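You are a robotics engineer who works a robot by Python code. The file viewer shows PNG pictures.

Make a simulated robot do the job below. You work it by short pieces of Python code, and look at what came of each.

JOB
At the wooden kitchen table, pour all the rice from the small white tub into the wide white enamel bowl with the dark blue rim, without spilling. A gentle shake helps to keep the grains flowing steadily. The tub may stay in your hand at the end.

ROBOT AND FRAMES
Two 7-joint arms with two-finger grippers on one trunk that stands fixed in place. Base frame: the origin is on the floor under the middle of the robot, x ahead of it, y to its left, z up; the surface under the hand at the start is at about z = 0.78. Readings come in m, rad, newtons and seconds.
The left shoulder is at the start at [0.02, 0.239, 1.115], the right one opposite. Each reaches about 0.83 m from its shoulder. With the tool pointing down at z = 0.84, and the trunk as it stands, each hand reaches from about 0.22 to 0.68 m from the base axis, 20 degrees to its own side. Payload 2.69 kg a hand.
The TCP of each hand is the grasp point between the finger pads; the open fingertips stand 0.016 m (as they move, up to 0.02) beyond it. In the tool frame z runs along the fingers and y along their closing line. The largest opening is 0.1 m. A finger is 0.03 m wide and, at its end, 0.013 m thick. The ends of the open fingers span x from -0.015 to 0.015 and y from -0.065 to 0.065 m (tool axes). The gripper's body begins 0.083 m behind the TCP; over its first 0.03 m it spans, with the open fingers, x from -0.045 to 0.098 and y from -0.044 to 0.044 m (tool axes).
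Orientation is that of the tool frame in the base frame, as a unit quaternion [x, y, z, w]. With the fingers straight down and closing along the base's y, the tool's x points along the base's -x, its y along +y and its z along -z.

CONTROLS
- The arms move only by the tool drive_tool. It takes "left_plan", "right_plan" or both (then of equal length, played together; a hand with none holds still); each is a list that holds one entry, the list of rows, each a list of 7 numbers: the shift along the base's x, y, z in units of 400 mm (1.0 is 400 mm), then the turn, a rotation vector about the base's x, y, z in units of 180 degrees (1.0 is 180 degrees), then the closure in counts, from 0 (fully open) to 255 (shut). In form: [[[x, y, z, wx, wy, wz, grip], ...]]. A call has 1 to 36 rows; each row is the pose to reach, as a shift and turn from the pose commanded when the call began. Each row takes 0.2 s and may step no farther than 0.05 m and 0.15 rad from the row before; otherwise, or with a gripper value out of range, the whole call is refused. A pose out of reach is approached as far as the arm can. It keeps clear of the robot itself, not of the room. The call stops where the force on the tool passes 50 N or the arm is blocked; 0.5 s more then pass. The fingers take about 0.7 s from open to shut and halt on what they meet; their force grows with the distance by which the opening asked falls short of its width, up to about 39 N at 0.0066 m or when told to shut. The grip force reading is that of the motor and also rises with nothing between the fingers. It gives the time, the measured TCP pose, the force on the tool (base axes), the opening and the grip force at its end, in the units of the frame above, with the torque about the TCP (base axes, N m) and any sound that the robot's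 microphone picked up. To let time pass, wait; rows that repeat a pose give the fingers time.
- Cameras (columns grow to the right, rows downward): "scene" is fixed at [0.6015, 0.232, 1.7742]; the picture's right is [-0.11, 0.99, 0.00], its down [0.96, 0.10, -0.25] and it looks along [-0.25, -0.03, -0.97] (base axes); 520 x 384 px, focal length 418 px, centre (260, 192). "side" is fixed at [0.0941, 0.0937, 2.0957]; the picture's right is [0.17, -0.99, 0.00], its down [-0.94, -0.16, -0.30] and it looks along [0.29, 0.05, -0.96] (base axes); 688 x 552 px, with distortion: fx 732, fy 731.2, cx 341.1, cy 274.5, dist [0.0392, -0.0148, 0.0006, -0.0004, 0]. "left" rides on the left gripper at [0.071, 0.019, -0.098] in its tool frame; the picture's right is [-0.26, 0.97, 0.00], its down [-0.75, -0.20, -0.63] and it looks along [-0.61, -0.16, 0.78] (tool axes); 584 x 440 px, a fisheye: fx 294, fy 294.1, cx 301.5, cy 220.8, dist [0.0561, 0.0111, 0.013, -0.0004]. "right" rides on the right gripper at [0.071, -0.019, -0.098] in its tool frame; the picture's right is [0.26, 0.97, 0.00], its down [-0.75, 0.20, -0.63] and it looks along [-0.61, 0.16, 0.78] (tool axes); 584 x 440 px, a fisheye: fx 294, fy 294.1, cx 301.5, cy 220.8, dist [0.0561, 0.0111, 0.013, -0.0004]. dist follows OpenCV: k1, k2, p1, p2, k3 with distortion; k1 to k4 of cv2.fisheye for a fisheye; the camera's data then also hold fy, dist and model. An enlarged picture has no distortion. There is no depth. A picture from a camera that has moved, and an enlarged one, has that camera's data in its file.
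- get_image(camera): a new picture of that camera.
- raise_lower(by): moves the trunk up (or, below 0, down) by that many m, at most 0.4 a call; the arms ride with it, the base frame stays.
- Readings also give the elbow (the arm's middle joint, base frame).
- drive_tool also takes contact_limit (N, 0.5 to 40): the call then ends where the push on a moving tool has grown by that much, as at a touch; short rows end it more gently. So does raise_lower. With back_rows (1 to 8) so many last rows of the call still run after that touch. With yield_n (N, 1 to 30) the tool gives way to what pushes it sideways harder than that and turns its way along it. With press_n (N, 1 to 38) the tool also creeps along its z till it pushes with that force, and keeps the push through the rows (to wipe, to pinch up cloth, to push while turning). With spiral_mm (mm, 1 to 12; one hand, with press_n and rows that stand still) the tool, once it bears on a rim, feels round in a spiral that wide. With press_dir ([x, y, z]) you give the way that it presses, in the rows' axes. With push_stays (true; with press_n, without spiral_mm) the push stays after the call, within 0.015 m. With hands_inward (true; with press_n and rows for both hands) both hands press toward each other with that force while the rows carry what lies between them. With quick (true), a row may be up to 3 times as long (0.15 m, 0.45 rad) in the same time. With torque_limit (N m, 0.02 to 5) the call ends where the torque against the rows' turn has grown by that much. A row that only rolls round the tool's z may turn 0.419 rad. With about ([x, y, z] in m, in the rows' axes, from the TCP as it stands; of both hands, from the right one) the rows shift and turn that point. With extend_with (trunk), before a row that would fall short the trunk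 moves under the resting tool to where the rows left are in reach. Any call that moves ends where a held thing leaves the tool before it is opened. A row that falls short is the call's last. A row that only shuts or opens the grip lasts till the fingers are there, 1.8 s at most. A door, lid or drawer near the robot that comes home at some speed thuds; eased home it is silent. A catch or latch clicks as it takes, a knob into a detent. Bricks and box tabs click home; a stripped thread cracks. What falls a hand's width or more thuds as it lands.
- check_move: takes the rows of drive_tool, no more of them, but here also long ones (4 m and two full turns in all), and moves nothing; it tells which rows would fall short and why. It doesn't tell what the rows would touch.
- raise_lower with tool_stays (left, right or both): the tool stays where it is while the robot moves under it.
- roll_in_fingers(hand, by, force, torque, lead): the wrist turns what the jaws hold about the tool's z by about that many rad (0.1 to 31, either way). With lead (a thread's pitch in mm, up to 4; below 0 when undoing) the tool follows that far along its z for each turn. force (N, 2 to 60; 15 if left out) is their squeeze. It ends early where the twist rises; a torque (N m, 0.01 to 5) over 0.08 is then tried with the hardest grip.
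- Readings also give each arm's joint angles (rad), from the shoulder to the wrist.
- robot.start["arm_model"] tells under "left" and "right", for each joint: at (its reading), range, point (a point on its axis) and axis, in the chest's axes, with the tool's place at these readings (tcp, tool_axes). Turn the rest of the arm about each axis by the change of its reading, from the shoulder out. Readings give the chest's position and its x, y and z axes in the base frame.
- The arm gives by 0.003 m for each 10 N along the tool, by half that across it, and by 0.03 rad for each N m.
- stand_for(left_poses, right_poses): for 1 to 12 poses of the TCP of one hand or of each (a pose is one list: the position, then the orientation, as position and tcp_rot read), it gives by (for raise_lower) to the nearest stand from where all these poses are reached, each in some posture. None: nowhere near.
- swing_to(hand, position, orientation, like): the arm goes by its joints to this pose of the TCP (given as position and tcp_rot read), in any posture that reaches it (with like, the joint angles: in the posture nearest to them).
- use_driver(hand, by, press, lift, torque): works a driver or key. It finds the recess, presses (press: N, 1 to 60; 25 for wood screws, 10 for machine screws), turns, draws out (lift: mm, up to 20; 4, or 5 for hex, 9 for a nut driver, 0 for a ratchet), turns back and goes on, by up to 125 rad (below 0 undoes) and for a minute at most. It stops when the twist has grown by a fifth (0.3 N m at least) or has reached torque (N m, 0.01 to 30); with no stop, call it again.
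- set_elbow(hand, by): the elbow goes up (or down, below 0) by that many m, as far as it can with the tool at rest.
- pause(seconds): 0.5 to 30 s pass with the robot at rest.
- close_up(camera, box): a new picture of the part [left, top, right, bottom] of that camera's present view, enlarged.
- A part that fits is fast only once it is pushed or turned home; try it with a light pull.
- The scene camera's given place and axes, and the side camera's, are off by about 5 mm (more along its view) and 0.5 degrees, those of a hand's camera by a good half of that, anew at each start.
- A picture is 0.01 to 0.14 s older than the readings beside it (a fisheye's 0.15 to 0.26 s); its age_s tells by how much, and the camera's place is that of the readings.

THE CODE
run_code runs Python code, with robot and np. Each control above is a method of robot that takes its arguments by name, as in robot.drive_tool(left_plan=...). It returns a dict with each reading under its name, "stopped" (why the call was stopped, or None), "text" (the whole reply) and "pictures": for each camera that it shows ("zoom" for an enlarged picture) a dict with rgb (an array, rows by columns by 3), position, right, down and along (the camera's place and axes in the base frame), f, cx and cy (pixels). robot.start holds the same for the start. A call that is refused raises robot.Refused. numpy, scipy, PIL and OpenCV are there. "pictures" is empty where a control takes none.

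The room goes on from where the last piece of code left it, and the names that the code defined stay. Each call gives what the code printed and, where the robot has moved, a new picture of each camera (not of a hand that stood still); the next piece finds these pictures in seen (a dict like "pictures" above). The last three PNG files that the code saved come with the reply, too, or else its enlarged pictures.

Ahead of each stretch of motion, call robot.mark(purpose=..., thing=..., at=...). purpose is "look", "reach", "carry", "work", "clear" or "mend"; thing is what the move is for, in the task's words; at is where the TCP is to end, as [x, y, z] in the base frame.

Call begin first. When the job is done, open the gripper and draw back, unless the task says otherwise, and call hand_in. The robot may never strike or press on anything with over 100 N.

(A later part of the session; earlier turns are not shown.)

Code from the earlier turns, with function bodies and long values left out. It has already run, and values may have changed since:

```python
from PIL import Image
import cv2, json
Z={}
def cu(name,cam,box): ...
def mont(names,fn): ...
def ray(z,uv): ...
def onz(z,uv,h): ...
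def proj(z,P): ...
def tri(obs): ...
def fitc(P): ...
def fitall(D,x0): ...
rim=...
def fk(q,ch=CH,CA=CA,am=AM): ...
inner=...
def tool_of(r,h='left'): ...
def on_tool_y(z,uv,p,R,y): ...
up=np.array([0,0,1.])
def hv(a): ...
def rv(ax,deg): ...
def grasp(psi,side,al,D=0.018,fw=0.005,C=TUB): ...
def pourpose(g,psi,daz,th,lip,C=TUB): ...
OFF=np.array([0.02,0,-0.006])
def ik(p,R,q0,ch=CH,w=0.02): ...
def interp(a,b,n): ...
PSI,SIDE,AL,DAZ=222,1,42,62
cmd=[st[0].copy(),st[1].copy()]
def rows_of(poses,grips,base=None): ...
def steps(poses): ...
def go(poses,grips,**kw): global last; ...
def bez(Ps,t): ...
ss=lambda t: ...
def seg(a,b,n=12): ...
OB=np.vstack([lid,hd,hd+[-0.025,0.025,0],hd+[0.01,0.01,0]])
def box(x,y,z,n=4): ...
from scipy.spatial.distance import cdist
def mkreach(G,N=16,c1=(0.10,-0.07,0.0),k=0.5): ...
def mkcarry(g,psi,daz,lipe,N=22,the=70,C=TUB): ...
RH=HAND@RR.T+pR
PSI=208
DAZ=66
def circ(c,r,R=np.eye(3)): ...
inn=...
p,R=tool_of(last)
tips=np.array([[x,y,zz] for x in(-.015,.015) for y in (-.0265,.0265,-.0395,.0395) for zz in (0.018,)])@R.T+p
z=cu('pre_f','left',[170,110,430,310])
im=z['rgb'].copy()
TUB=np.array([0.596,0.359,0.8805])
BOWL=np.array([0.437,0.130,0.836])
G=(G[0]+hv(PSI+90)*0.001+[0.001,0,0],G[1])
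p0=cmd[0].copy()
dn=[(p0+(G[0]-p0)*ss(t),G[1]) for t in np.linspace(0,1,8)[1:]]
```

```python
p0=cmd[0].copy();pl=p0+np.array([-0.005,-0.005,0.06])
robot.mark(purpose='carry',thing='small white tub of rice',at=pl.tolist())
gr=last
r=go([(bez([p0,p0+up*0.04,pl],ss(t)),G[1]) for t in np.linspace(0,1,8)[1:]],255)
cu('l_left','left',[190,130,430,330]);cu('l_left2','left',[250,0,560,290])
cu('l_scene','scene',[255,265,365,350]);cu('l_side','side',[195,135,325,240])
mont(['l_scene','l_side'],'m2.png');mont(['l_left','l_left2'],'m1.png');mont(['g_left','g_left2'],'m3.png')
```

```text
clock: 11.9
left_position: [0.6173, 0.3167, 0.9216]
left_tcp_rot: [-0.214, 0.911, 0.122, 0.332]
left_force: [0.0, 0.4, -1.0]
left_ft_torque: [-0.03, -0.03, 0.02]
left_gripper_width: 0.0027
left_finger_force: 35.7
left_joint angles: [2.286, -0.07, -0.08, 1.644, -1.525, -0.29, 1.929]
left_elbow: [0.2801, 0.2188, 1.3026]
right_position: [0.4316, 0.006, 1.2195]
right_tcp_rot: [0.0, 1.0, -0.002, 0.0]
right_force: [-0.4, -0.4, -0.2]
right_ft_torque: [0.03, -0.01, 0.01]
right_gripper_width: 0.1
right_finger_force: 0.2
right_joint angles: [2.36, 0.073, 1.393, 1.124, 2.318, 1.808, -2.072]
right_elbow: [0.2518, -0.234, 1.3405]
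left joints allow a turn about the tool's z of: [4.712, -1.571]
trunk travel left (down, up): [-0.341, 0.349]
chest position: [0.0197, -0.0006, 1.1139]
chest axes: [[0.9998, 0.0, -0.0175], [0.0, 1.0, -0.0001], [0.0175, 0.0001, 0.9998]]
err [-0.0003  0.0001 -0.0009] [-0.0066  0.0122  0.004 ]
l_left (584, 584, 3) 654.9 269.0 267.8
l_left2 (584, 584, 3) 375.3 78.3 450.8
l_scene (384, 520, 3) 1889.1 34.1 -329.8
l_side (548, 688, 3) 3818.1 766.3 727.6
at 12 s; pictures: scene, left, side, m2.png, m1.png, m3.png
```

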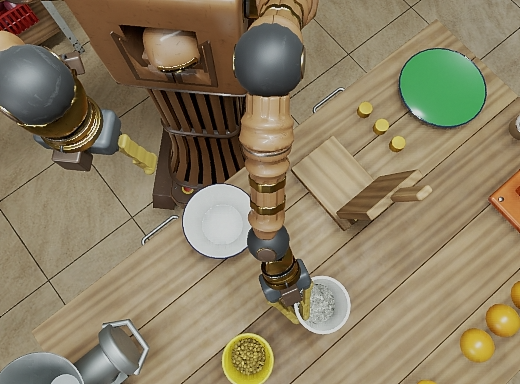

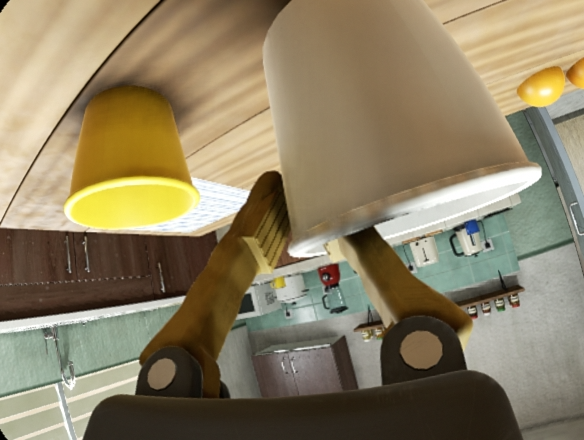

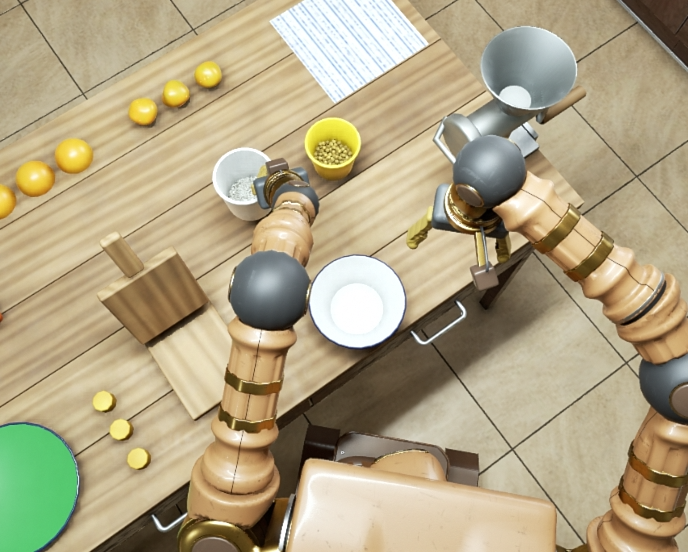

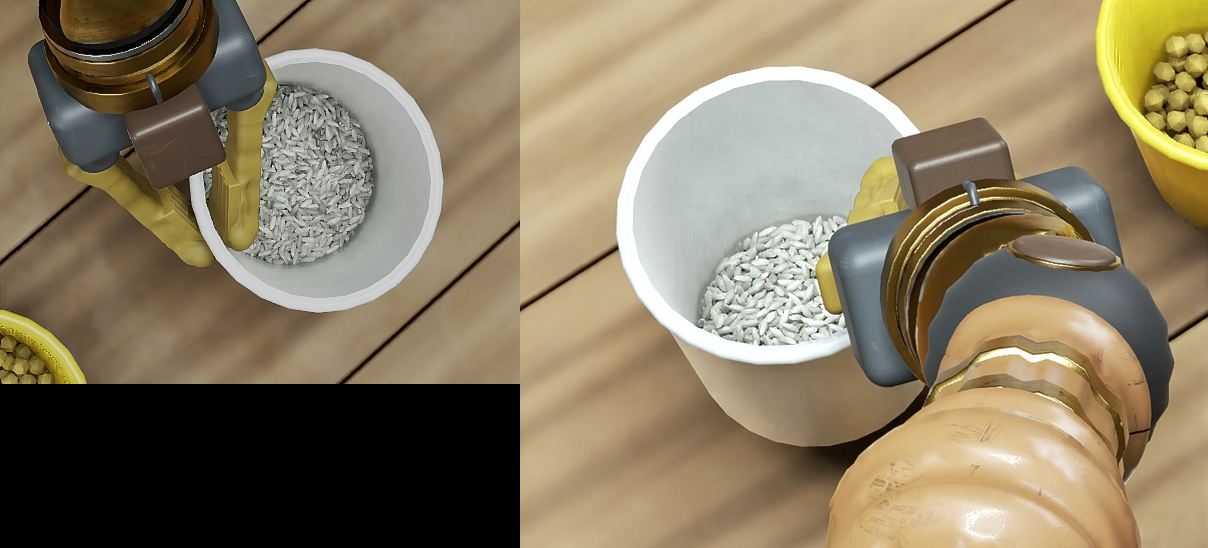

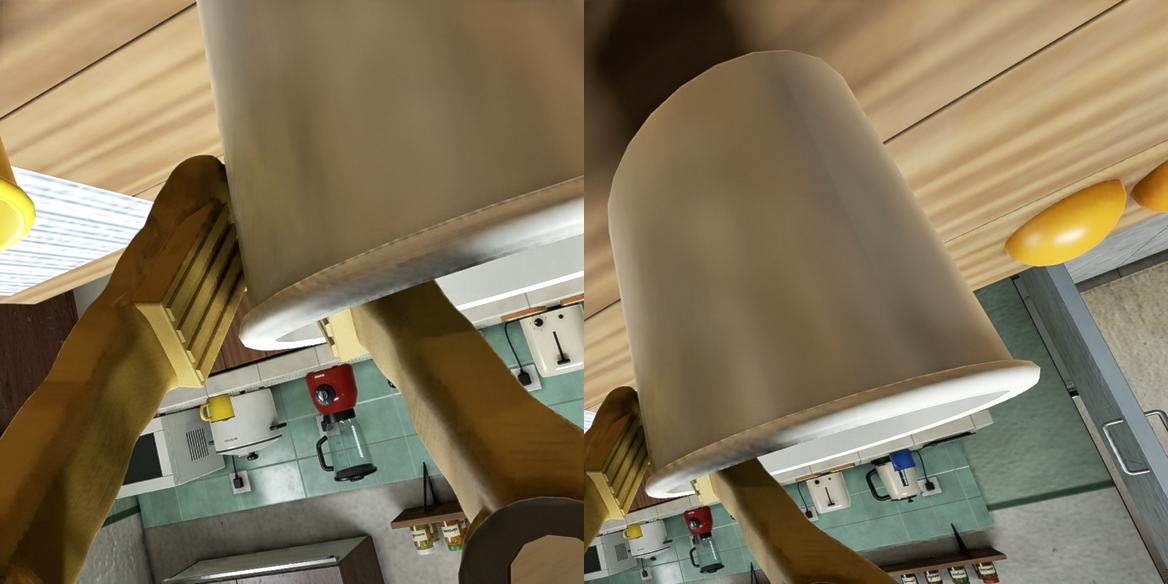

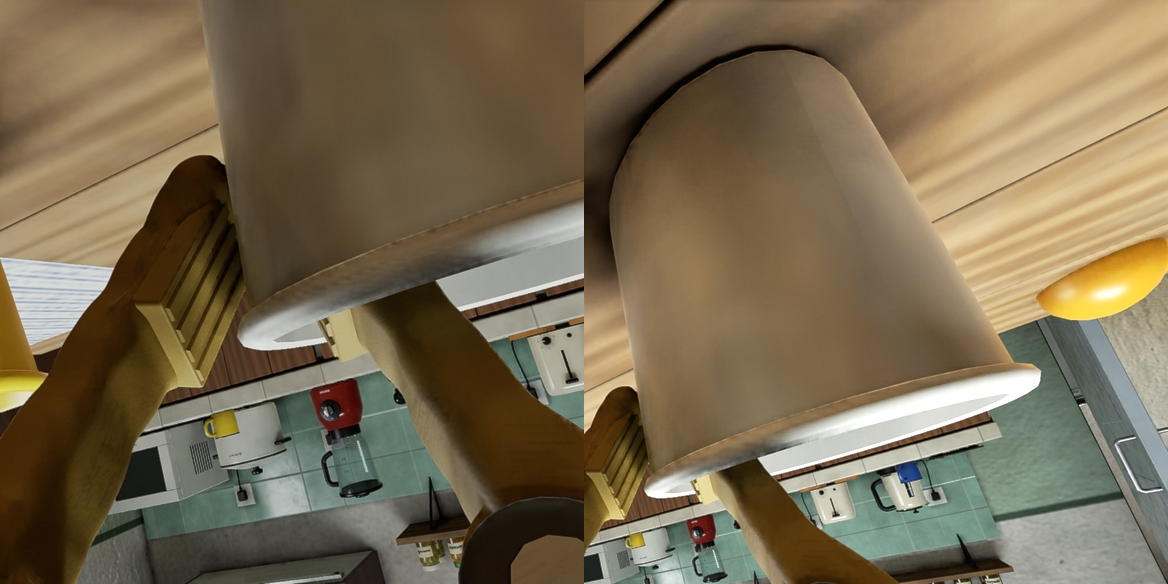

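```python
gs=[(300,73),(332,71),(395,87),(445,133),(467,200),(464,235),(436,297),(383,335),(345,344),(282,330),(233,288),(206,225)]
gd=[(x-520,y) for x,y in [(584,243),(591,200),(622,147),(680,106),(750,90),(825,100),(880,132),(600,312),(645,368),(712,400),(752,406),(825,390)]]
d1=fitc(onz(Z['g_scene'],gs,0.879))-fitc(onz(Z['tub_scene'],rim['tub_scene'],0.879))
d2=fitc(onz(Z['g_side'],gd,0.879))-fitc(onz(Z['tub_side'],rim['tub_side'],0.879))
print(d1.round(4),d2.round(4))
TUB2=TUB+np.r_[(d1[:2]+d2[:2])/2,0]
Gm=tool_of(gr)
c_t=Gm[1].T@(TUB2-Gm[0]);R_t=Gm[1].T
print(TUB2,c_t)
z=Z['g_left2'];im=z['rgb'].copy()
for u in np.vstack([proj(z,circ(TUB2+up*0.0015,0.0487)),proj(z,circ(TUB2-up*0.0965,0.0442))]): cv2.circle(im,(int(round(u[0])),int(round(u[1]))),1,(255,0,0),-1)
Image.fromarray(im).save('m1.png')
TUBPTS=np.vstack([circ(TUB2-up*h,0.052-0.08*h) for h in np.linspace(0,0.1,21)]+[circ(TUB2-up*0.002,0.055)])
TUBT=(TUBPTS-Gm[0])@Gm[1]
an2=np.linspace(0,2*np.pi,200)
BW=np.vstack([BOWL+np.c_[np.cos(an2)*rr,np.sin(an2)*rr,0*an2-h] for rr,h in zip(np.linspace(0.0875,0.049,10),np.linspace(0,0.054,10))])
HAND2=np.vstack([box((-.015,.015),(-.02,.02),(-.02,.02),5),box((-.015,.015),(-.058,.058),(-.083,-.06),5),box((-.045,.045),(-.056,.056),(-.14,-.083),9),box((.045,.098),(-.01,.044),(-.125,-.083)),box((-.045,.045),(-.045,.045),(-.25,-.14),6)])
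def tubstate(P):
    c=P[0]+P[1]@c_t;a=P[1]@R_t@up;th=np.degrees(np.arccos(a[2]))
    dn=-up+a*a[2];dn/=np.linalg.norm(dn)+1e-9
    return th,c+dn*0.0515,np.degrees(np.arctan2(a[1],a[0]))
def report(poses,q):
    for P in poses:
        q,e=ik(*P,q);pts=fk(q)[2];T=TUBT@P[1].T+P[0];H=HAND2@P[1].T+P[0];th,lip,az=tubstate(P)
        print(f'th {th:5.1f} lip',(lip-BOWL).round(3),'tub-bowl %.3f hand-bowl %.3f hand-press %.3f fore-press %.3f right %.3f'%(cdist(T,BW).min(),cdist(H,BW).min(),cdist(H,OB).min(),cdist(seg(pts[3],pts[5]+OFF),OB).min(),cdist(H,RH).min()),q.round(2),round(e,3))
def PP(th,lip,daz=None): return pourpose(Gm,PSI,DAZ if daz is None else daz,th,lip,TUB2)
def lipat(th):
    return BOWL+hv(DAZ)*np.interp(th,[70,100,130],[-0.022,-0.020,-0.012])+up*np.interp(th,[70,78,86,100,118,130,140],[0.030,0.021,0.015,0.008,0.008,0.014,0.03])
l0=cmd[0]+cmd[1]@(Gm[1].T@(TUB2-hv(PSI)*0.0515-Gm[0]));le=lipat(70)
carry=[]
for t in np.linspace(0,1,21)[1:]:
    u=ss(t);w=ss(t)
    lip=bez([l0,l0*0.7+le*0.3+up*0.025,l0*0.25+le*0.75+up*0.035,le],u)
    carry.append(PP(70*w,lip,PSI-180+(DAZ-PSI+180)*w))
pour=[PP(t,lipat(t)) for t in (78,86,94,102,110,118,124,130,135,140)]
print(steps(carry));report(carry+pour,np.array(last['left_joint angles']))
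print(robot.check_move(left_plan=[rows_of(carry+pour,255)])['text'])
```

```text
[0.0067 0.0028 0.0001 0.    ] [ 0.008   0.0033 -0.0002  0.0003]
[0.60336133 0.36207215 0.8805    ] [-0.01367367  0.04477017 -0.00880016]
(np.float64(0.025620359383583396), 0.10390484312030566)
th   0.5 lip [0.208 0.249 0.106] tub-bowl 0.145 hand-bowl 0.098 hand-press 0.133 fore-press 0.211 right 0.154 [ 2.29 -0.05 -0.06  1.65 -1.49 -0.31  1.87] 0.0
th   2.0 lip [0.204 0.244 0.106] tub-bowl 0.136 hand-bowl 0.098 hand-press 0.137 fore-press 0.218 right 0.147 [ 2.3  -0.02 -0.01  1.65 -1.42 -0.36  1.79] 0.0
th   4.3 lip [0.197 0.236 0.106] tub-bowl 0.122 hand-bowl 0.101 hand-press 0.143 fore-press 0.228 right 0.135 [ 2.31  0.02  0.06  1.64 -1.33 -0.44  1.69] 0.0
th   7.3 lip [0.188 0.224 0.106] tub-bowl 0.103 hand-bowl 0.108 hand-press 0.151 fore-press 0.241 right 0.121 [ 2.32  0.06  0.13  1.63 -1.24 -0.53  1.6 ] 0.0
th  10.9 lip [0.177 0.21  0.105] tub-bowl 0.082 hand-bowl 0.118 hand-press 0.161 fore-press 0.255 right 0.104 [ 2.33  0.09  0.2   1.62 -1.15 -0.62  1.53] 0.0
th  15.1 lip [0.163 0.194 0.104] tub-bowl 0.059 hand-bowl 0.120 hand-press 0.170 fore-press 0.269 right 0.089 [ 2.33  0.11  0.27  1.6  -1.06 -0.71  1.48] 0.0
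th  19.7 lip [0.148 0.175 0.102] tub-bowl 0.043 hand-bowl 0.105 hand-press 0.182 fore-press 0.281 right 0.077 [ 2.32  0.13  0.33  1.58 -0.97 -0.8   1.45] 0.0
th  24.6 lip [0.131 0.154 0.098] tub-bowl 0.037 hand-bowl 0.093 hand-press 0.192 fore-press 0.289 right 0.066 [ 2.32  0.14  0.39  1.56 -0.89 -0.88  1.44] 0.0
th  29.8 lip [0.114 0.132 0.094] tub-bowl 0.026 hand-bowl 0.085 hand-press 0.204 fore-press 0.293 right 0.059 [ 2.3   0.15  0.44  1.54 -0.81 -0.94  1.44] 0.0
th  35.0 lip [0.096 0.11  0.089] tub-bowl 0.012 hand-bowl 0.083 hand-press 0.214 fore-press 0.295 right 0.055 [ 2.29  0.15  0.49  1.52 -0.73 -0.99  1.46] 0.0
th  40.2 lip [0.079 0.088 0.083] tub-bowl 0.036 hand-bowl 0.083 hand-press 0.222 fore-press 0.294 right 0.052 [ 2.27  0.17  0.53  1.52 -0.66 -1.02  1.48] 0.0
th  45.4 lip [0.062 0.067 0.076] tub-bowl 0.049 hand-bowl 0.080 hand-press 0.231 fore-press 0.290 right 0.052 [ 2.25  0.18  0.57  1.51 -0.59 -1.04  1.5 ] 0.0
th  50.3 lip [0.046 0.048 0.069] tub-bowl 0.041 hand-bowl 0.077 hand-press 0.238 fore-press 0.284 right 0.053 [ 2.23  0.2   0.6   1.52 -0.54 -1.04  1.52] 0.0
th  54.9 lip [0.032 0.03  0.061] tub-bowl 0.029 hand-bowl 0.073 hand-press 0.244 fore-press 0.277 right 0.056 [ 2.2   0.22  0.63  1.53 -0.49 -1.02  1.54] 0.0
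th  59.1 lip [0.02  0.015 0.053] tub-bowl 0.017 hand-bowl 0.068 hand-press 0.246 fore-press 0.269 right 0.061 [ 2.18  0.24  0.65  1.55 -0.45 -1.    1.56] 0.0
th  62.7 lip [0.009 0.003 0.046] tub-bowl 0.007 hand-bowl 0.063 hand-press 0.246 fore-press 0.259 right 0.066 [ 2.16  0.26  0.67  1.57 -0.41 -0.97  1.57] 0.0
th  65.7 lip [ 0.001 -0.007  0.04 ] tub-bowl 0.009 hand-bowl 0.058 hand-press 0.245 fore-press 0.251 right 0.073 [ 2.14  0.28  0.69  1.58 -0.39 -0.94  1.57] 0.0
th  68.0 lip [-0.004 -0.014  0.034] tub-bowl 0.011 hand-bowl 0.054 hand-press 0.244 fore-press 0.244 right 0.079 [ 2.12  0.3   0.7   1.6  -0.37 -0.92  1.58] 0.0
th  69.5 lip [-0.008 -0.019  0.031] tub-bowl 0.011 hand-bowl 0.052 hand-press 0.240 fore-press 0.239 right 0.083 [ 2.11  0.31  0.71  1.6  -0.36 -0.9   1.58] 0.0
th  70.0 lip [-0.009 -0.02   0.03 ] tub-bowl 0.011 hand-bowl 0.051 hand-press 0.239 fore-press 0.238 right 0.085 [ 2.1   0.32  0.71  1.61 -0.35 -0.9   1.58] 0.0
th  78.0 lip [-0.009 -0.02   0.021] tub-bowl 0.012 hand-bowl 0.047 hand-press 0.208 fore-press 0.201 right 0.127 [ 2.01  0.4   0.76  1.56 -0.31 -0.94  1.47] 0.0
th  86.0 lip [-0.009 -0.019  0.015] tub-bowl 0.015 hand-bowl 0.045 hand-press 0.181 fore-press 0.170 right 0.138 [ 1.92  0.48  0.82  1.51 -0.25 -1.01  1.37] 0.0
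th  94.0 lip [-0.008 -0.019  0.011] tub-bowl 0.020 hand-bowl 0.045 hand-press 0.162 fore-press 0.145 right 0.151 [ 1.83  0.53  0.88  1.44 -0.18 -1.09  1.27] 0.0
th 102.0 lip [-0.008 -0.018  0.008] tub-bowl 0.027 hand-bowl 0.046 hand-press 0.152 fore-press 0.124 right 0.172 [ 1.74  0.56  0.93  1.36 -0.11 -1.18  1.19] 0.0
th 110.0 lip [-0.007 -0.016  0.008] tub-bowl 0.036 hand-bowl 0.050 hand-press 0.148 fore-press 0.099 right 0.190 [ 1.65  0.58  0.99  1.27 -0.04 -1.29  1.11] 0.0
th 118.0 lip [-0.006 -0.014  0.008] tub-bowl 0.045 hand-bowl 0.040 hand-press 0.143 fore-press 0.080 right 0.209 [ 1.55  0.57  1.04  1.16  0.04 -1.41  1.05] 0.0
th 124.0 lip [-0.006 -0.012  0.011] tub-bowl 0.051 hand-bowl 0.032 hand-press 0.139 fore-press 0.071 right 0.223 [ 1.49  0.56  1.07  1.08  0.09 -1.51  1.02] 0.0
th 130.0 lip [-0.005 -0.011  0.014] tub-bowl 0.052 hand-bowl 0.025 hand-press 0.140 fore-press 0.066 right 0.239 [ 1.43  0.55  1.11  1.    0.15 -1.6   1.  ] 0.0
th 135.0 lip [-0.005 -0.011  0.022] tub-bowl 0.057 hand-bowl 0.024 hand-press 0.141 fore-press 0.065 right 0.248 [ 1.39  0.53  1.14  0.94  0.2  -1.68  1.  ] 0.0
th 140.0 lip [-0.005 -0.011  0.03 ] tub-bowl 0.061 hand-bowl 0.023 hand-press 0.141 fore-press 0.064 right 0.257 [ 1.35  0.52  1.16  0.89  0.25 -1.74  1.  ] 0.0
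every row is in reach
at 12 s; pictures: scene, side, m1.png
```

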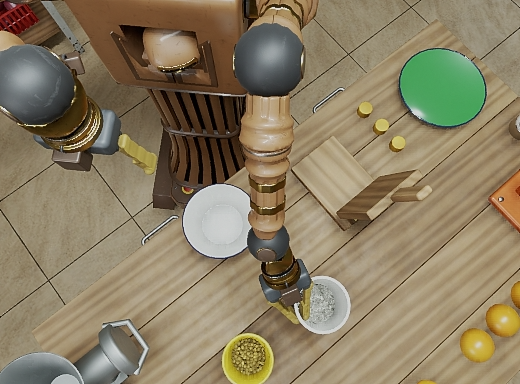

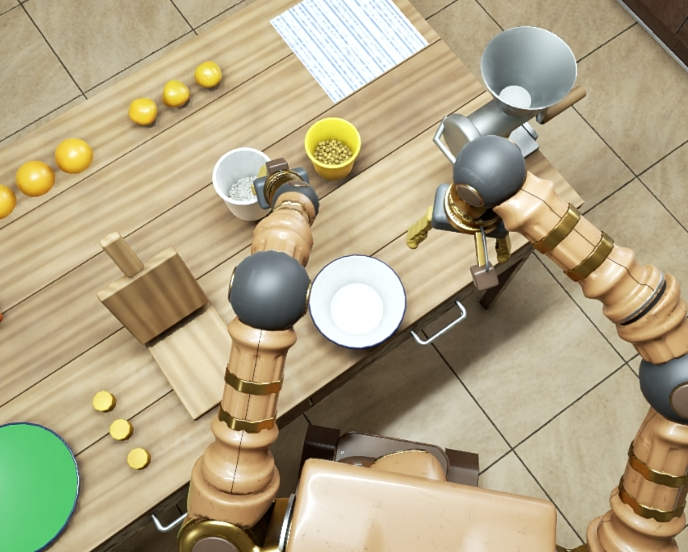

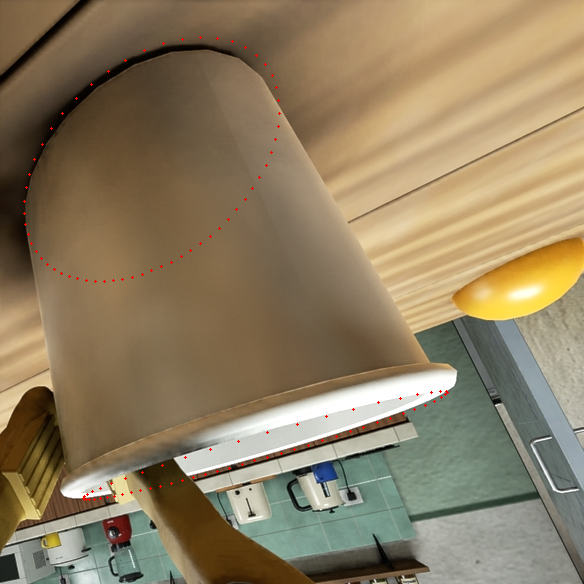

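```python
DAZ=64
def lipat(th):
    return BOWL+hv(DAZ)*np.interp(th,[70,100,130],[-0.022,-0.020,-0.012])+up*np.interp(th,[70,78,86,100,118,130,140],[0.040,0.027,0.017,0.005,0.004,0.011,0.027])
TE=76;le=lipat(TE);carry=[]
for t in np.linspace(0,1,23)[1:]:
    u=ss(t);w=u**0.85;th=TE*w
    lip=l0+(le-l0)*u
    low0=l0[2]-0.1*np.cos(np.radians(4.6));lowe=le[2]-0.1*np.cos(np.radians(TE+4.6))
    low=bez([low0,0.872,0.862,lowe],u)
    lip[2]=low+0.1*np.cos(np.radians(th+4.6))
    carry.append(PP(th,lip,PSI-180+(DAZ-PSI+180)*w))
pour=[PP(t,lipat(t)) for t in (86,94,102,110,118,124,130,135,140)]
print(steps(carry));report(carry+pour,np.array(last['left_joint angles']))
print(robot.check_move(left_plan=[rows_of(carry+pour,255)])['text'])
```

```text
(np.float64(0.020556300772581845), 0.09577815653358514)
th   1.0 lip [0.208 0.249 0.107] tub-bowl 0.145 hand-bowl 0.099 hand-press 0.133 fore-press 0.212 right 0.153 [ 2.29 -0.04 -0.04  1.64 -1.46 -0.33  1.83] 0.0
th   3.1 lip [0.204 0.245 0.108] tub-bowl 0.136 hand-bowl 0.103 hand-press 0.138 fore-press 0.221 right 0.145 [ 2.3   0.02  0.03  1.63 -1.37 -0.41  1.7 ] 0.0
th   6.0 lip [0.198 0.237 0.109] tub-bowl 0.122 hand-bowl 0.110 hand-press 0.144 fore-press 0.231 right 0.132 [ 2.31  0.07  0.11  1.61 -1.27 -0.5   1.59] 0.0
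th   9.6 lip [0.19  0.227 0.11 ] tub-bowl 0.106 hand-bowl 0.120 hand-press 0.152 fore-press 0.243 right 0.117 [ 2.32  0.11  0.18  1.59 -1.18 -0.6   1.49] 0.0
th  13.5 lip [0.181 0.215 0.111] tub-bowl 0.088 hand-bowl 0.132 hand-press 0.161 fore-press 0.256 right 0.104 [ 2.32  0.15  0.25  1.56 -1.09 -0.69  1.42] 0.0
th  17.9 lip [0.169 0.202 0.111] tub-bowl 0.073 hand-bowl 0.133 hand-press 0.168 fore-press 0.265 right 0.094 [ 2.32  0.17  0.31  1.53 -1.   -0.79  1.37] 0.0
th  22.5 lip [0.157 0.186 0.11 ] tub-bowl 0.062 hand-bowl 0.123 hand-press 0.177 fore-press 0.270 right 0.089 [ 2.31  0.18  0.36  1.5  -0.92 -0.88  1.33] 0.0
th  27.4 lip [0.144 0.17  0.108] tub-bowl 0.057 hand-bowl 0.113 hand-press 0.186 fore-press 0.273 right 0.088 [ 2.3   0.2   0.41  1.47 -0.85 -0.95  1.32] 0.0
th  32.3 lip [0.13  0.152 0.105] tub-bowl 0.049 hand-bowl 0.106 hand-press 0.194 fore-press 0.275 right 0.089 [ 2.28  0.21  0.46  1.45 -0.77 -1.02  1.31] 0.0
th  37.2 lip [0.115 0.134 0.1  ] tub-bowl 0.033 hand-bowl 0.100 hand-press 0.202 fore-press 0.274 right 0.091 [ 2.26  0.21  0.5   1.43 -0.7  -1.07  1.32] 0.0
th  42.2 lip [0.1   0.116 0.094] tub-bowl 0.026 hand-bowl 0.098 hand-press 0.208 fore-press 0.272 right 0.094 [ 2.24  0.22  0.53  1.41 -0.64 -1.11  1.34] 0.0
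th  47.0 lip [0.085 0.097 0.088] tub-bowl 0.042 hand-bowl 0.095 hand-press 0.213 fore-press 0.269 right 0.094 [ 2.22  0.23  0.56  1.41 -0.58 -1.13  1.35] 0.0
th  51.7 lip [0.07  0.079 0.08 ] tub-bowl 0.055 hand-bowl 0.089 hand-press 0.217 fore-press 0.264 right 0.095 [ 2.2   0.25  0.59  1.41 -0.52 -1.14  1.38] 0.0
th  56.1 lip [0.056 0.062 0.072] tub-bowl 0.055 hand-bowl 0.084 hand-press 0.222 fore-press 0.258 right 0.096 [ 2.18  0.26  0.62  1.43 -0.47 -1.13  1.4 ] 0.0
th  60.2 lip [0.043 0.045 0.064] tub-bowl 0.046 hand-bowl 0.079 hand-press 0.226 fore-press 0.252 right 0.097 [ 2.16  0.28  0.64  1.45 -0.43 -1.11  1.42] 0.0
th  64.0 lip [0.031 0.03  0.057] tub-bowl 0.035 hand-bowl 0.075 hand-press 0.227 fore-press 0.245 right 0.099 [ 2.14  0.3   0.66  1.47 -0.39 -1.08  1.43] 0.0
th  67.4 lip [0.019 0.016 0.049] tub-bowl 0.023 hand-bowl 0.070 hand-press 0.227 fore-press 0.238 right 0.101 [ 2.12  0.32  0.68  1.49 -0.36 -1.05  1.44] 0.0
th  70.3 lip [0.01  0.004 0.043] tub-bowl 0.016 hand-bowl 0.065 hand-press 0.228 fore-press 0.232 right 0.104 [ 2.1   0.33  0.7   1.52 -0.33 -1.02  1.45] 0.0
th  72.7 lip [ 0.002 -0.006  0.038] tub-bowl 0.018 hand-bowl 0.061 hand-press 0.229 fore-press 0.226 right 0.107 [ 2.09  0.35  0.71  1.54 -0.31 -1.    1.45] 0.0
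th  74.5 lip [-0.004 -0.013  0.034] tub-bowl 0.019 hand-bowl 0.058 hand-press 0.225 fore-press 0.222 right 0.109 [ 2.07  0.36  0.72  1.56 -0.3  -0.97  1.46] 0.0
th  75.6 lip [-0.008 -0.018  0.031] tub-bowl 0.019 hand-bowl 0.055 hand-press 0.223 fore-press 0.219 right 0.111 [ 2.06  0.36  0.73  1.57 -0.29 -0.96  1.46] 0.0
th  76.0 lip [-0.009 -0.019  0.03 ] tub-bowl 0.019 hand-bowl 0.055 hand-press 0.222 fore-press 0.218 right 0.112 [ 2.06  0.36  0.73  1.57 -0.28 -0.95  1.46] 0.0
th  86.0 lip [-0.009 -0.019  0.017] tub-bowl 0.017 hand-bowl 0.047 hand-press 0.187 fore-press 0.176 right 0.136 [ 1.94  0.45  0.8   1.5  -0.22 -1.03  1.33] 0.0
th  94.0 lip [-0.009 -0.018  0.01 ] tub-bowl 0.020 hand-bowl 0.045 hand-press 0.169 fore-press 0.150 right 0.151 [ 1.84  0.5   0.85  1.42 -0.15 -1.11  1.23] 0.0
th 102.0 lip [-0.009 -0.017  0.005] tub-bowl 0.024 hand-bowl 0.043 hand-press 0.159 fore-press 0.128 right 0.174 [ 1.74  0.53  0.9   1.33 -0.09 -1.21  1.15] 0.0
th 110.0 lip [-0.008 -0.016  0.004] tub-bowl 0.033 hand-bowl 0.046 hand-press 0.155 fore-press 0.104 right 0.193 [ 1.65  0.54  0.95  1.23 -0.02 -1.33  1.08] 0.0
th 118.0 lip [-0.007 -0.014  0.004] tub-bowl 0.042 hand-bowl 0.036 hand-press 0.151 fore-press 0.085 right 0.211 [ 1.56  0.54  1.    1.12  0.06 -1.45  1.02] 0.0
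th 124.0 lip [-0.006 -0.012  0.008] tub-bowl 0.049 hand-bowl 0.029 hand-press 0.148 fore-press 0.076 right 0.225 [ 1.49  0.53  1.04  1.04  0.11 -1.55  1.  ] 0.0
th 130.0 lip [-0.005 -0.011  0.011] tub-bowl 0.050 hand-bowl 0.023 hand-press 0.149 fore-press 0.073 right 0.240 [ 1.43  0.51  1.07  0.94  0.17 -1.65  0.98] 0.0
th 135.0 lip [-0.005 -0.011  0.019] tub-bowl 0.055 hand-bowl 0.021 hand-press 0.149 fore-press 0.072 right 0.249 [ 1.39  0.49  1.1   0.89  0.22 -1.73  0.98] 0.0
th 140.0 lip [-0.005 -0.011  0.027] tub-bowl 0.059 hand-bowl 0.020 hand-press 0.150 fore-press 0.073 right 0.259 [ 1.35  0.47  1.13  0.83  0.27 -1.8   0.99] 0.0
every row is in reach
at 12 s; pictures: scene, side
```

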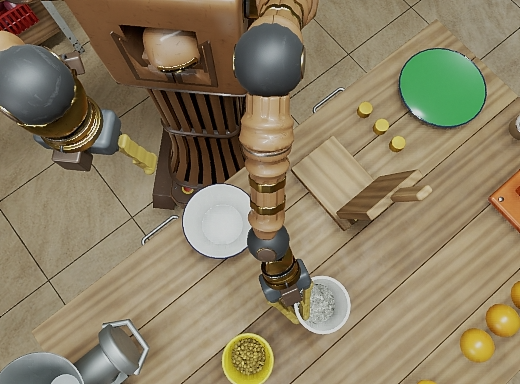

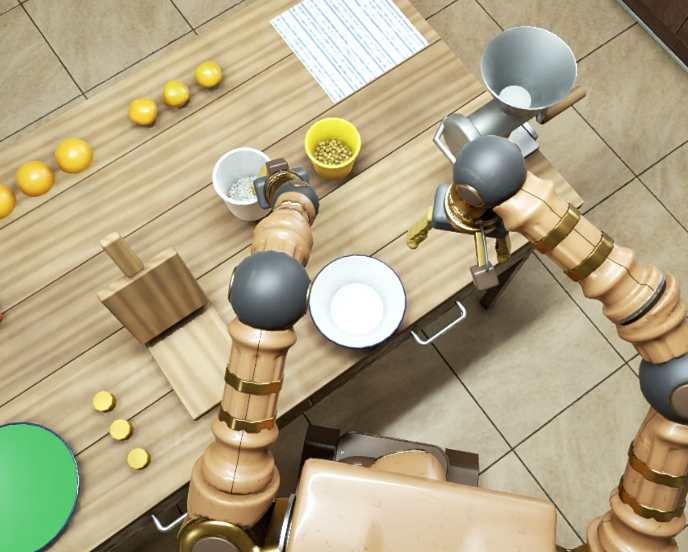

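```python
robot.mark(purpose='carry',thing='small white tub of rice, to over the enamel bowl',at=carry[-1][0].tolist())
r=go(carry,255)
print(tubstate(tool_of(r)))
def looks():
    cu('a','scene',[160,165,290,265]);cu('b','side',[285,235,435,360]);cu('c','right',[300,10,450,160]);cu('d','left',[250,0,560,290])
    mont(['a','b'],'m1.png');mont(['c','d'],'m2.png')
looks()
```

```text
clock: 16.6
left_position: [0.451, 0.0609, 0.9151]
left_tcp_rot: [-0.475, 0.828, -0.139, -0.263]
left_force: [-0.4, -0.6, -1.0]
left_ft_torque: [-0.01, -0.06, 0.01]
left_gripper_width: 0.0027
left_finger_force: 36.3
left_joint angles: [2.07, 0.356, 0.719, 1.566, -0.272, -0.942, 1.44]
left_elbow: [0.3024, 0.3332, 1.2436]
right_position: [0.4317, 0.0059, 1.2195]
right_tcp_rot: [0.0, 1.0, -0.002, 0.0]
right_force: [-0.6, 0.1, -0.4]
right_ft_torque: [0.05, -0.04, 0.01]
right_gripper_width: 0.1
right_finger_force: 0.0
right_joint angles: [2.36, 0.073, 1.393, 1.124, 2.318, 1.806, -2.072]
right_elbow: [0.2518, -0.234, 1.3405]
left joints allow a turn about the tool's z of: [4.887, -2.269]
trunk travel left (down, up): [-0.341, 0.349]
chest position: [0.0197, -0.0006, 1.1139]
chest axes: [[0.9998, 0.0, -0.0175], [0.0, 1.0, 0.0], [0.0175, 0.0, 0.9998]]
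err [-0.0014 -0.0018 -0.0008] [ 0.      0.0007 -0.0032]
(np.float64(76.01633163370916), array([0.42627259, 0.10888249, 0.86548597]), np.float64(63.8080985479663))
a (384, 520, 3) 1605.7 394.4 103.7
b (548, 688, 3) 3205.9 261.2 173.1
c (584, 584, 3) 840.0 26.4 759.4
d (584, 584, 3) 375.3 78.3 450.8
at 17 s; pictures: scene, left, side, d.png, m1.png, m2.png
```

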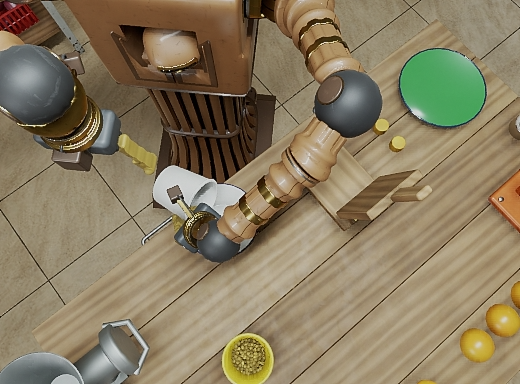

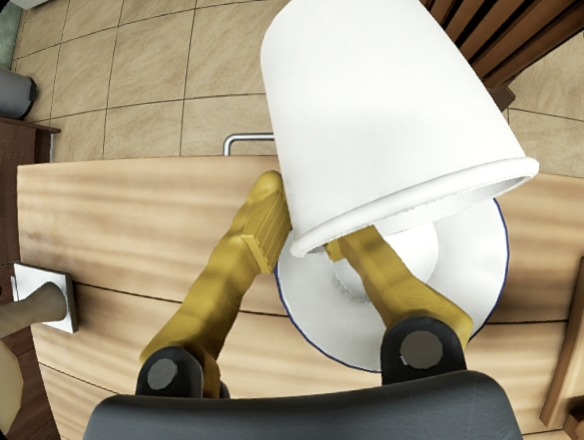

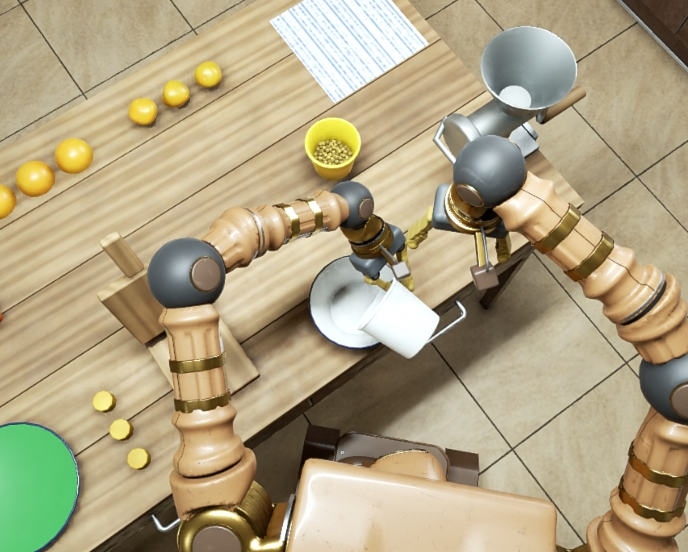

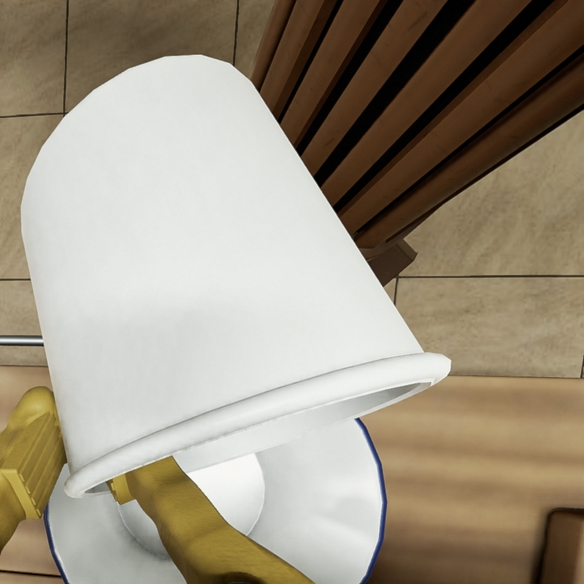

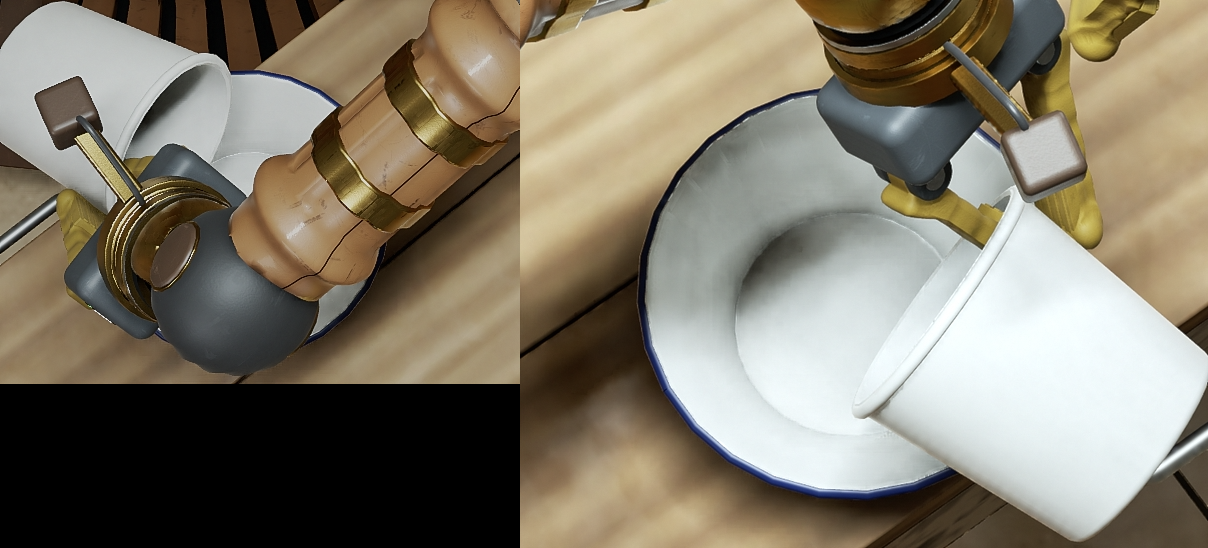

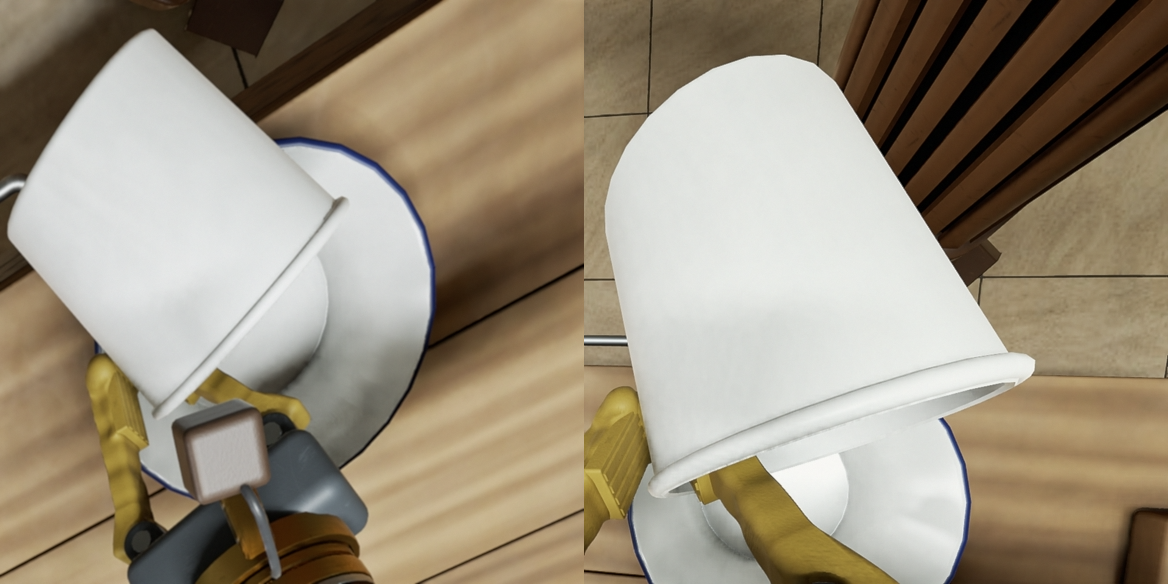

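```python
def overlay(keys,fn):
    P=tool_of(last);Rm=P[1]@R_t;c=P[0]+P[1]@c_t
    for k in keys:
        im=Z[k]['rgb'].copy()
        for pts,col in ((circ(c,0.0545,Rm),(255,0,0)),(circ(c-Rm@up*0.0965,0.0442,Rm),(255,0,0)),(circ(BOWL,0.0875),(0,200,0))):
            for u in proj(Z[k],pts):
                if np.all(np.abs(u)<5000): cv2.circle(im,(int(round(u[0])),int(round(u[1]))),1,col,-1)
        Z[k+'_o']={'rgb':im}
    mont([k+'_o' for k in keys],fn)
cu('e','left',[260,130,550,390])
overlay(['b','e'],'m1.png');overlay(['c','d'],'m2.png')
for dz in (64,60,56):
    q=np.array(last['left_joint angles'])
    for t in np.arange(78,137,2):
        daz=64+(dz-64)*min(1,(t-76)/30)
        P=PP(t,lipat(t),daz);q,e=ik(*P,q);pts=fk(q)[2]
        if t in (110,120,126,130,136): print(dz,t,q.round(2),round(e,3),'elbow',pts[3].round(3),'elb',cdist(pts[3:4],OB).min().round(3),'fore',cdist(np.vstack([seg(pts[3],pts[4]),seg(pts[4],pts[5]+OFF),seg(pts[3],pts[5]+OFF)]),OB).min().round(3),'upper',cdist(seg(pts[1],pts[3]),OB).min().round(3))
```

```text
e (584, 584, 3) 440.6 68.7 203.4
64 110 [ 1.66  0.54  0.94  1.23 -0.01 -1.33  1.07] 0.0 elbow [0.309 0.385 1.121] elb 0.135 fore 0.099 upper 0.135
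64 120 [ 1.54  0.53  1.    1.09  0.08 -1.49  1.01] 0.0 elbow [0.31  0.382 1.089] elb 0.128 fore 0.072 upper 0.128
64 126 [ 1.48  0.52  1.04  1.01  0.14 -1.59  0.99] 0.0 elbow [0.31  0.377 1.071] elb 0.127 fore 0.062 upper 0.127
64 130 [ 1.43  0.5   1.06  0.94  0.18 -1.66  0.98] 0.0 elbow [0.31  0.373 1.059] elb 0.126 fore 0.059 upper 0.126
64 136 [ 1.38  0.49  1.1   0.87  0.24 -1.74  0.98] 0.0 elbow [0.31  0.367 1.045] elb 0.124 fore 0.058 upper 0.124
60 110 [ 1.64  0.5   0.94  1.17 -0.02 -1.4   1.05] 0.0 elbow [0.316 0.371 1.118] elb 0.139 fore 0.106 upper 0.139
60 120 [ 1.53  0.48  1.    1.02  0.07 -1.57  1.  ] 0.0 elbow [0.317 0.366 1.085] elb 0.135 fore 0.082 upper 0.135
60 126 [ 1.46  0.46  1.03  0.92  0.13 -1.68  0.99] 0.0 elbow [0.317 0.359 1.067] elb 0.133 fore 0.074 upper 0.133
60 130 [ 1.42  0.44  1.06  0.85  0.17 -1.75  0.98] 0.0 elbow [0.317 0.354 1.054] elb 0.131 fore 0.072 upper 0.131
60 136 [ 1.37  0.42  1.09  0.77  0.23 -1.84  1.  ] 0.0 elbow [0.317 0.346 1.039] elb 0.131 fore 0.072 upper 0.131
56 110 [ 1.63  0.45  0.94  1.11 -0.03 -1.48  1.04] 0.0 elbow [0.322 0.358 1.115] elb 0.146 fore 0.115 upper 0.146
56 120 [ 1.52  0.42  1.    0.94  0.06 -1.66  0.99] 0.0 elbow [0.323 0.349 1.081] elb 0.144 fore 0.093 upper 0.144
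56 126 [ 1.45  0.4   1.03  0.83  0.11 -1.77  0.98] 0.0 elbow [0.323 0.341 1.062] elb 0.139 fore 0.087 upper 0.139
56 130 [ 1.4   0.37  1.05  0.74  0.15 -1.85  0.99] 0.0 elbow [0.323 0.333 1.048] elb 0.138 fore 0.088 upper 0.138
56 136 [ 1.35  0.34  1.09  0.64  0.22 -1.95  1.01] 0.0 elbow [0.322 0.322 1.032] elb 0.142 fore 0.09 upper 0.142
at 18 s; pictures: e.png, m1.png, m2.png
```

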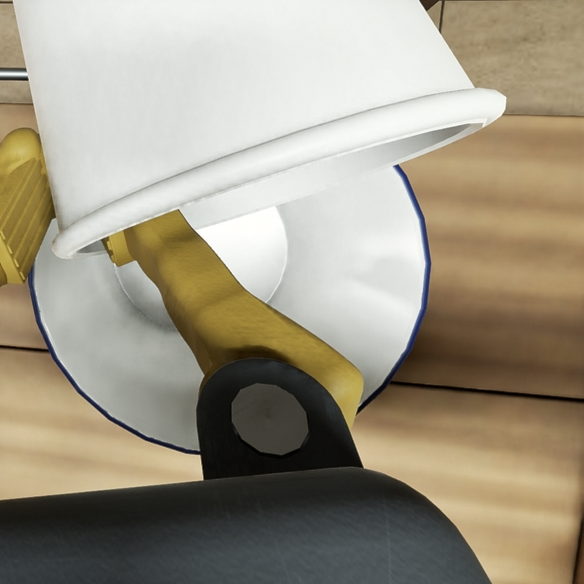

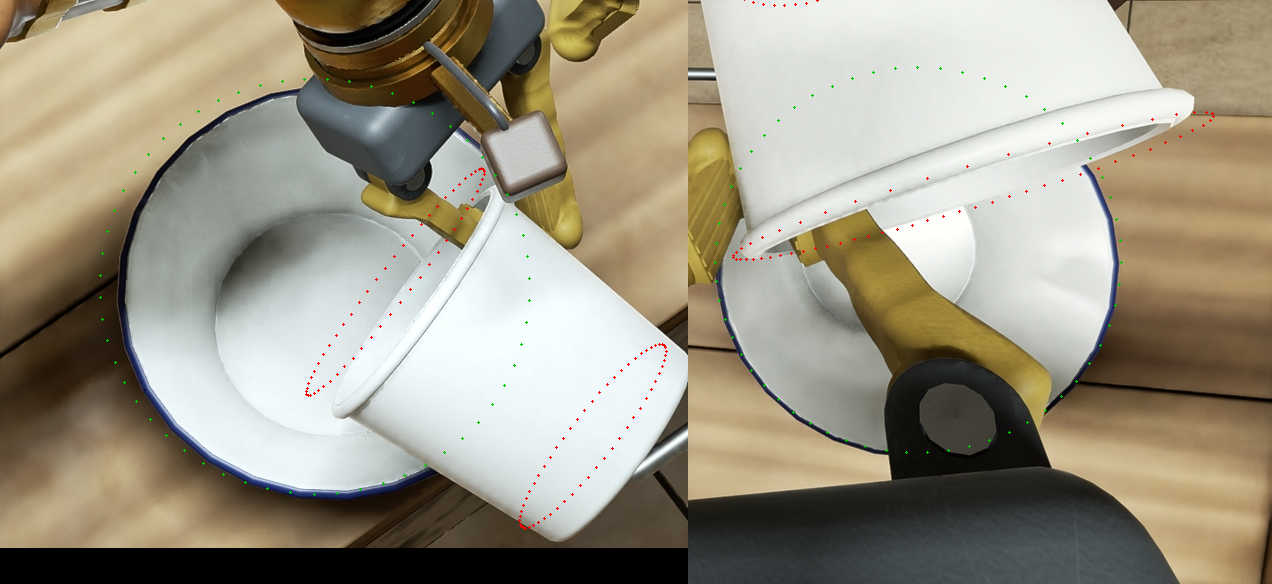

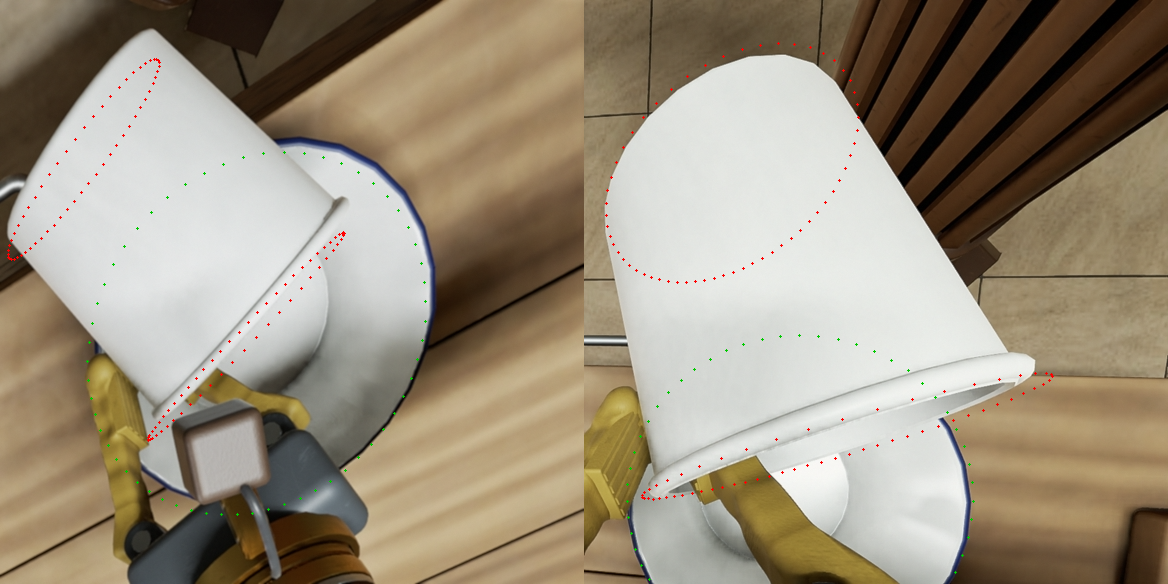

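```python
def dazat(th): return 64-7*np.clip((th-76)/34,0,1)
def lipat(th):
    return BOWL+hv(dazat(th))*np.interp(th,[76,100,130],[-0.0216,-0.016,-0.010])+up*np.interp(th,[70,78,86,100,118,130,140],[0.040,0.027,0.017,0.005,0.004,0.011,0.027])
def pr(th,sh=0): return PP(th,lipat(th)+hv(dazat(th))*sh,dazat(th))
ths=[77,79.5,82.5,85.5,88,90]+list(np.linspace(91.2,112,22))
sh=[0]*6+[0.0035*(-1)**i for i in range(21)]+[0]
p1=[pr(t,s) for t,s in zip(ths,sh)]
c=robot.check_move(left_plan=[rows_of(p1,255)])['text'];print(c,steps(p1));assert c=='every row is in reach'
robot.mark(purpose='work',thing='pour the rice from the tub into the enamel bowl',at=p1[-1][0].tolist())
r=go(p1,255);print(tubstate(tool_of(r)))
def looks():
    cu('a','scene',[160,165,290,265]);cu('b','side',[285,235,435,360]);cu('c','right',[300,10,450,160]);cu('d','left',[250,110,560,390])
    mont(['a','b'],'m1.png');mont(['c','d'],'m2.png')
looks()
```

```text
every row is in reach (np.float64(0.00822051662519792), 0.05345781593109696)
clock: 23.8
left_position: [0.4664, 0.0983, 0.899]
left_tcp_rot: [-0.353, 0.735, -0.266, -0.513]
left_force: [0.1, -0.7, -0.9]
left_ft_torque: [0.03, -0.05, 0.03]
left_gripper_width: 0.0027
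left_finger_force: 35.4
left_joint angles: [1.623, 0.452, 0.929, 1.073, 0.007, -1.511, 1.005]
left_elbow: [0.3204, 0.3579, 1.1139]
right_position: [0.4316, 0.0059, 1.2196]
right_tcp_rot: [0.0, 1.0, -0.002, 0.0]
right_force: [0.3, -0.8, -0.3]
right_ft_torque: [0.0, -0.01, 0.0]
right_gripper_width: 0.1
right_finger_force: 0.1
right_joint angles: [2.36, 0.073, 1.393, 1.124, 2.318, 1.806, -2.072]
right_elbow: [0.2518, -0.234, 1.3405]
left joints allow a turn about the tool's z of: [4.363, -2.269]
trunk travel left (down, up): [-0.341, 0.349]
chest position: [0.0197, -0.0005, 1.1139]
chest axes: [[0.9998, 0.0, -0.0174], [0.0, 1.0, -0.0001], [0.0174, 0.0001, 0.9998]]
err [-0.0013  0.0007 -0.0004] [-0.0013  0.0031 -0.0044]
(np.float64(112.16114730573213), array([0.42831136, 0.11930619, 0.84003197]), np.float64(56.790016944114065))
a (384, 520, 3) 1605.7 394.4 103.7
b (548, 688, 3) 3205.9 261.2 173.1
c (584, 584, 3) 840.0 26.4 759.4
d (584, 584, 3) 406.9 78.9 228.0
at 24 s; pictures: scene, left, side, d.png, m1.png, m2.png
```

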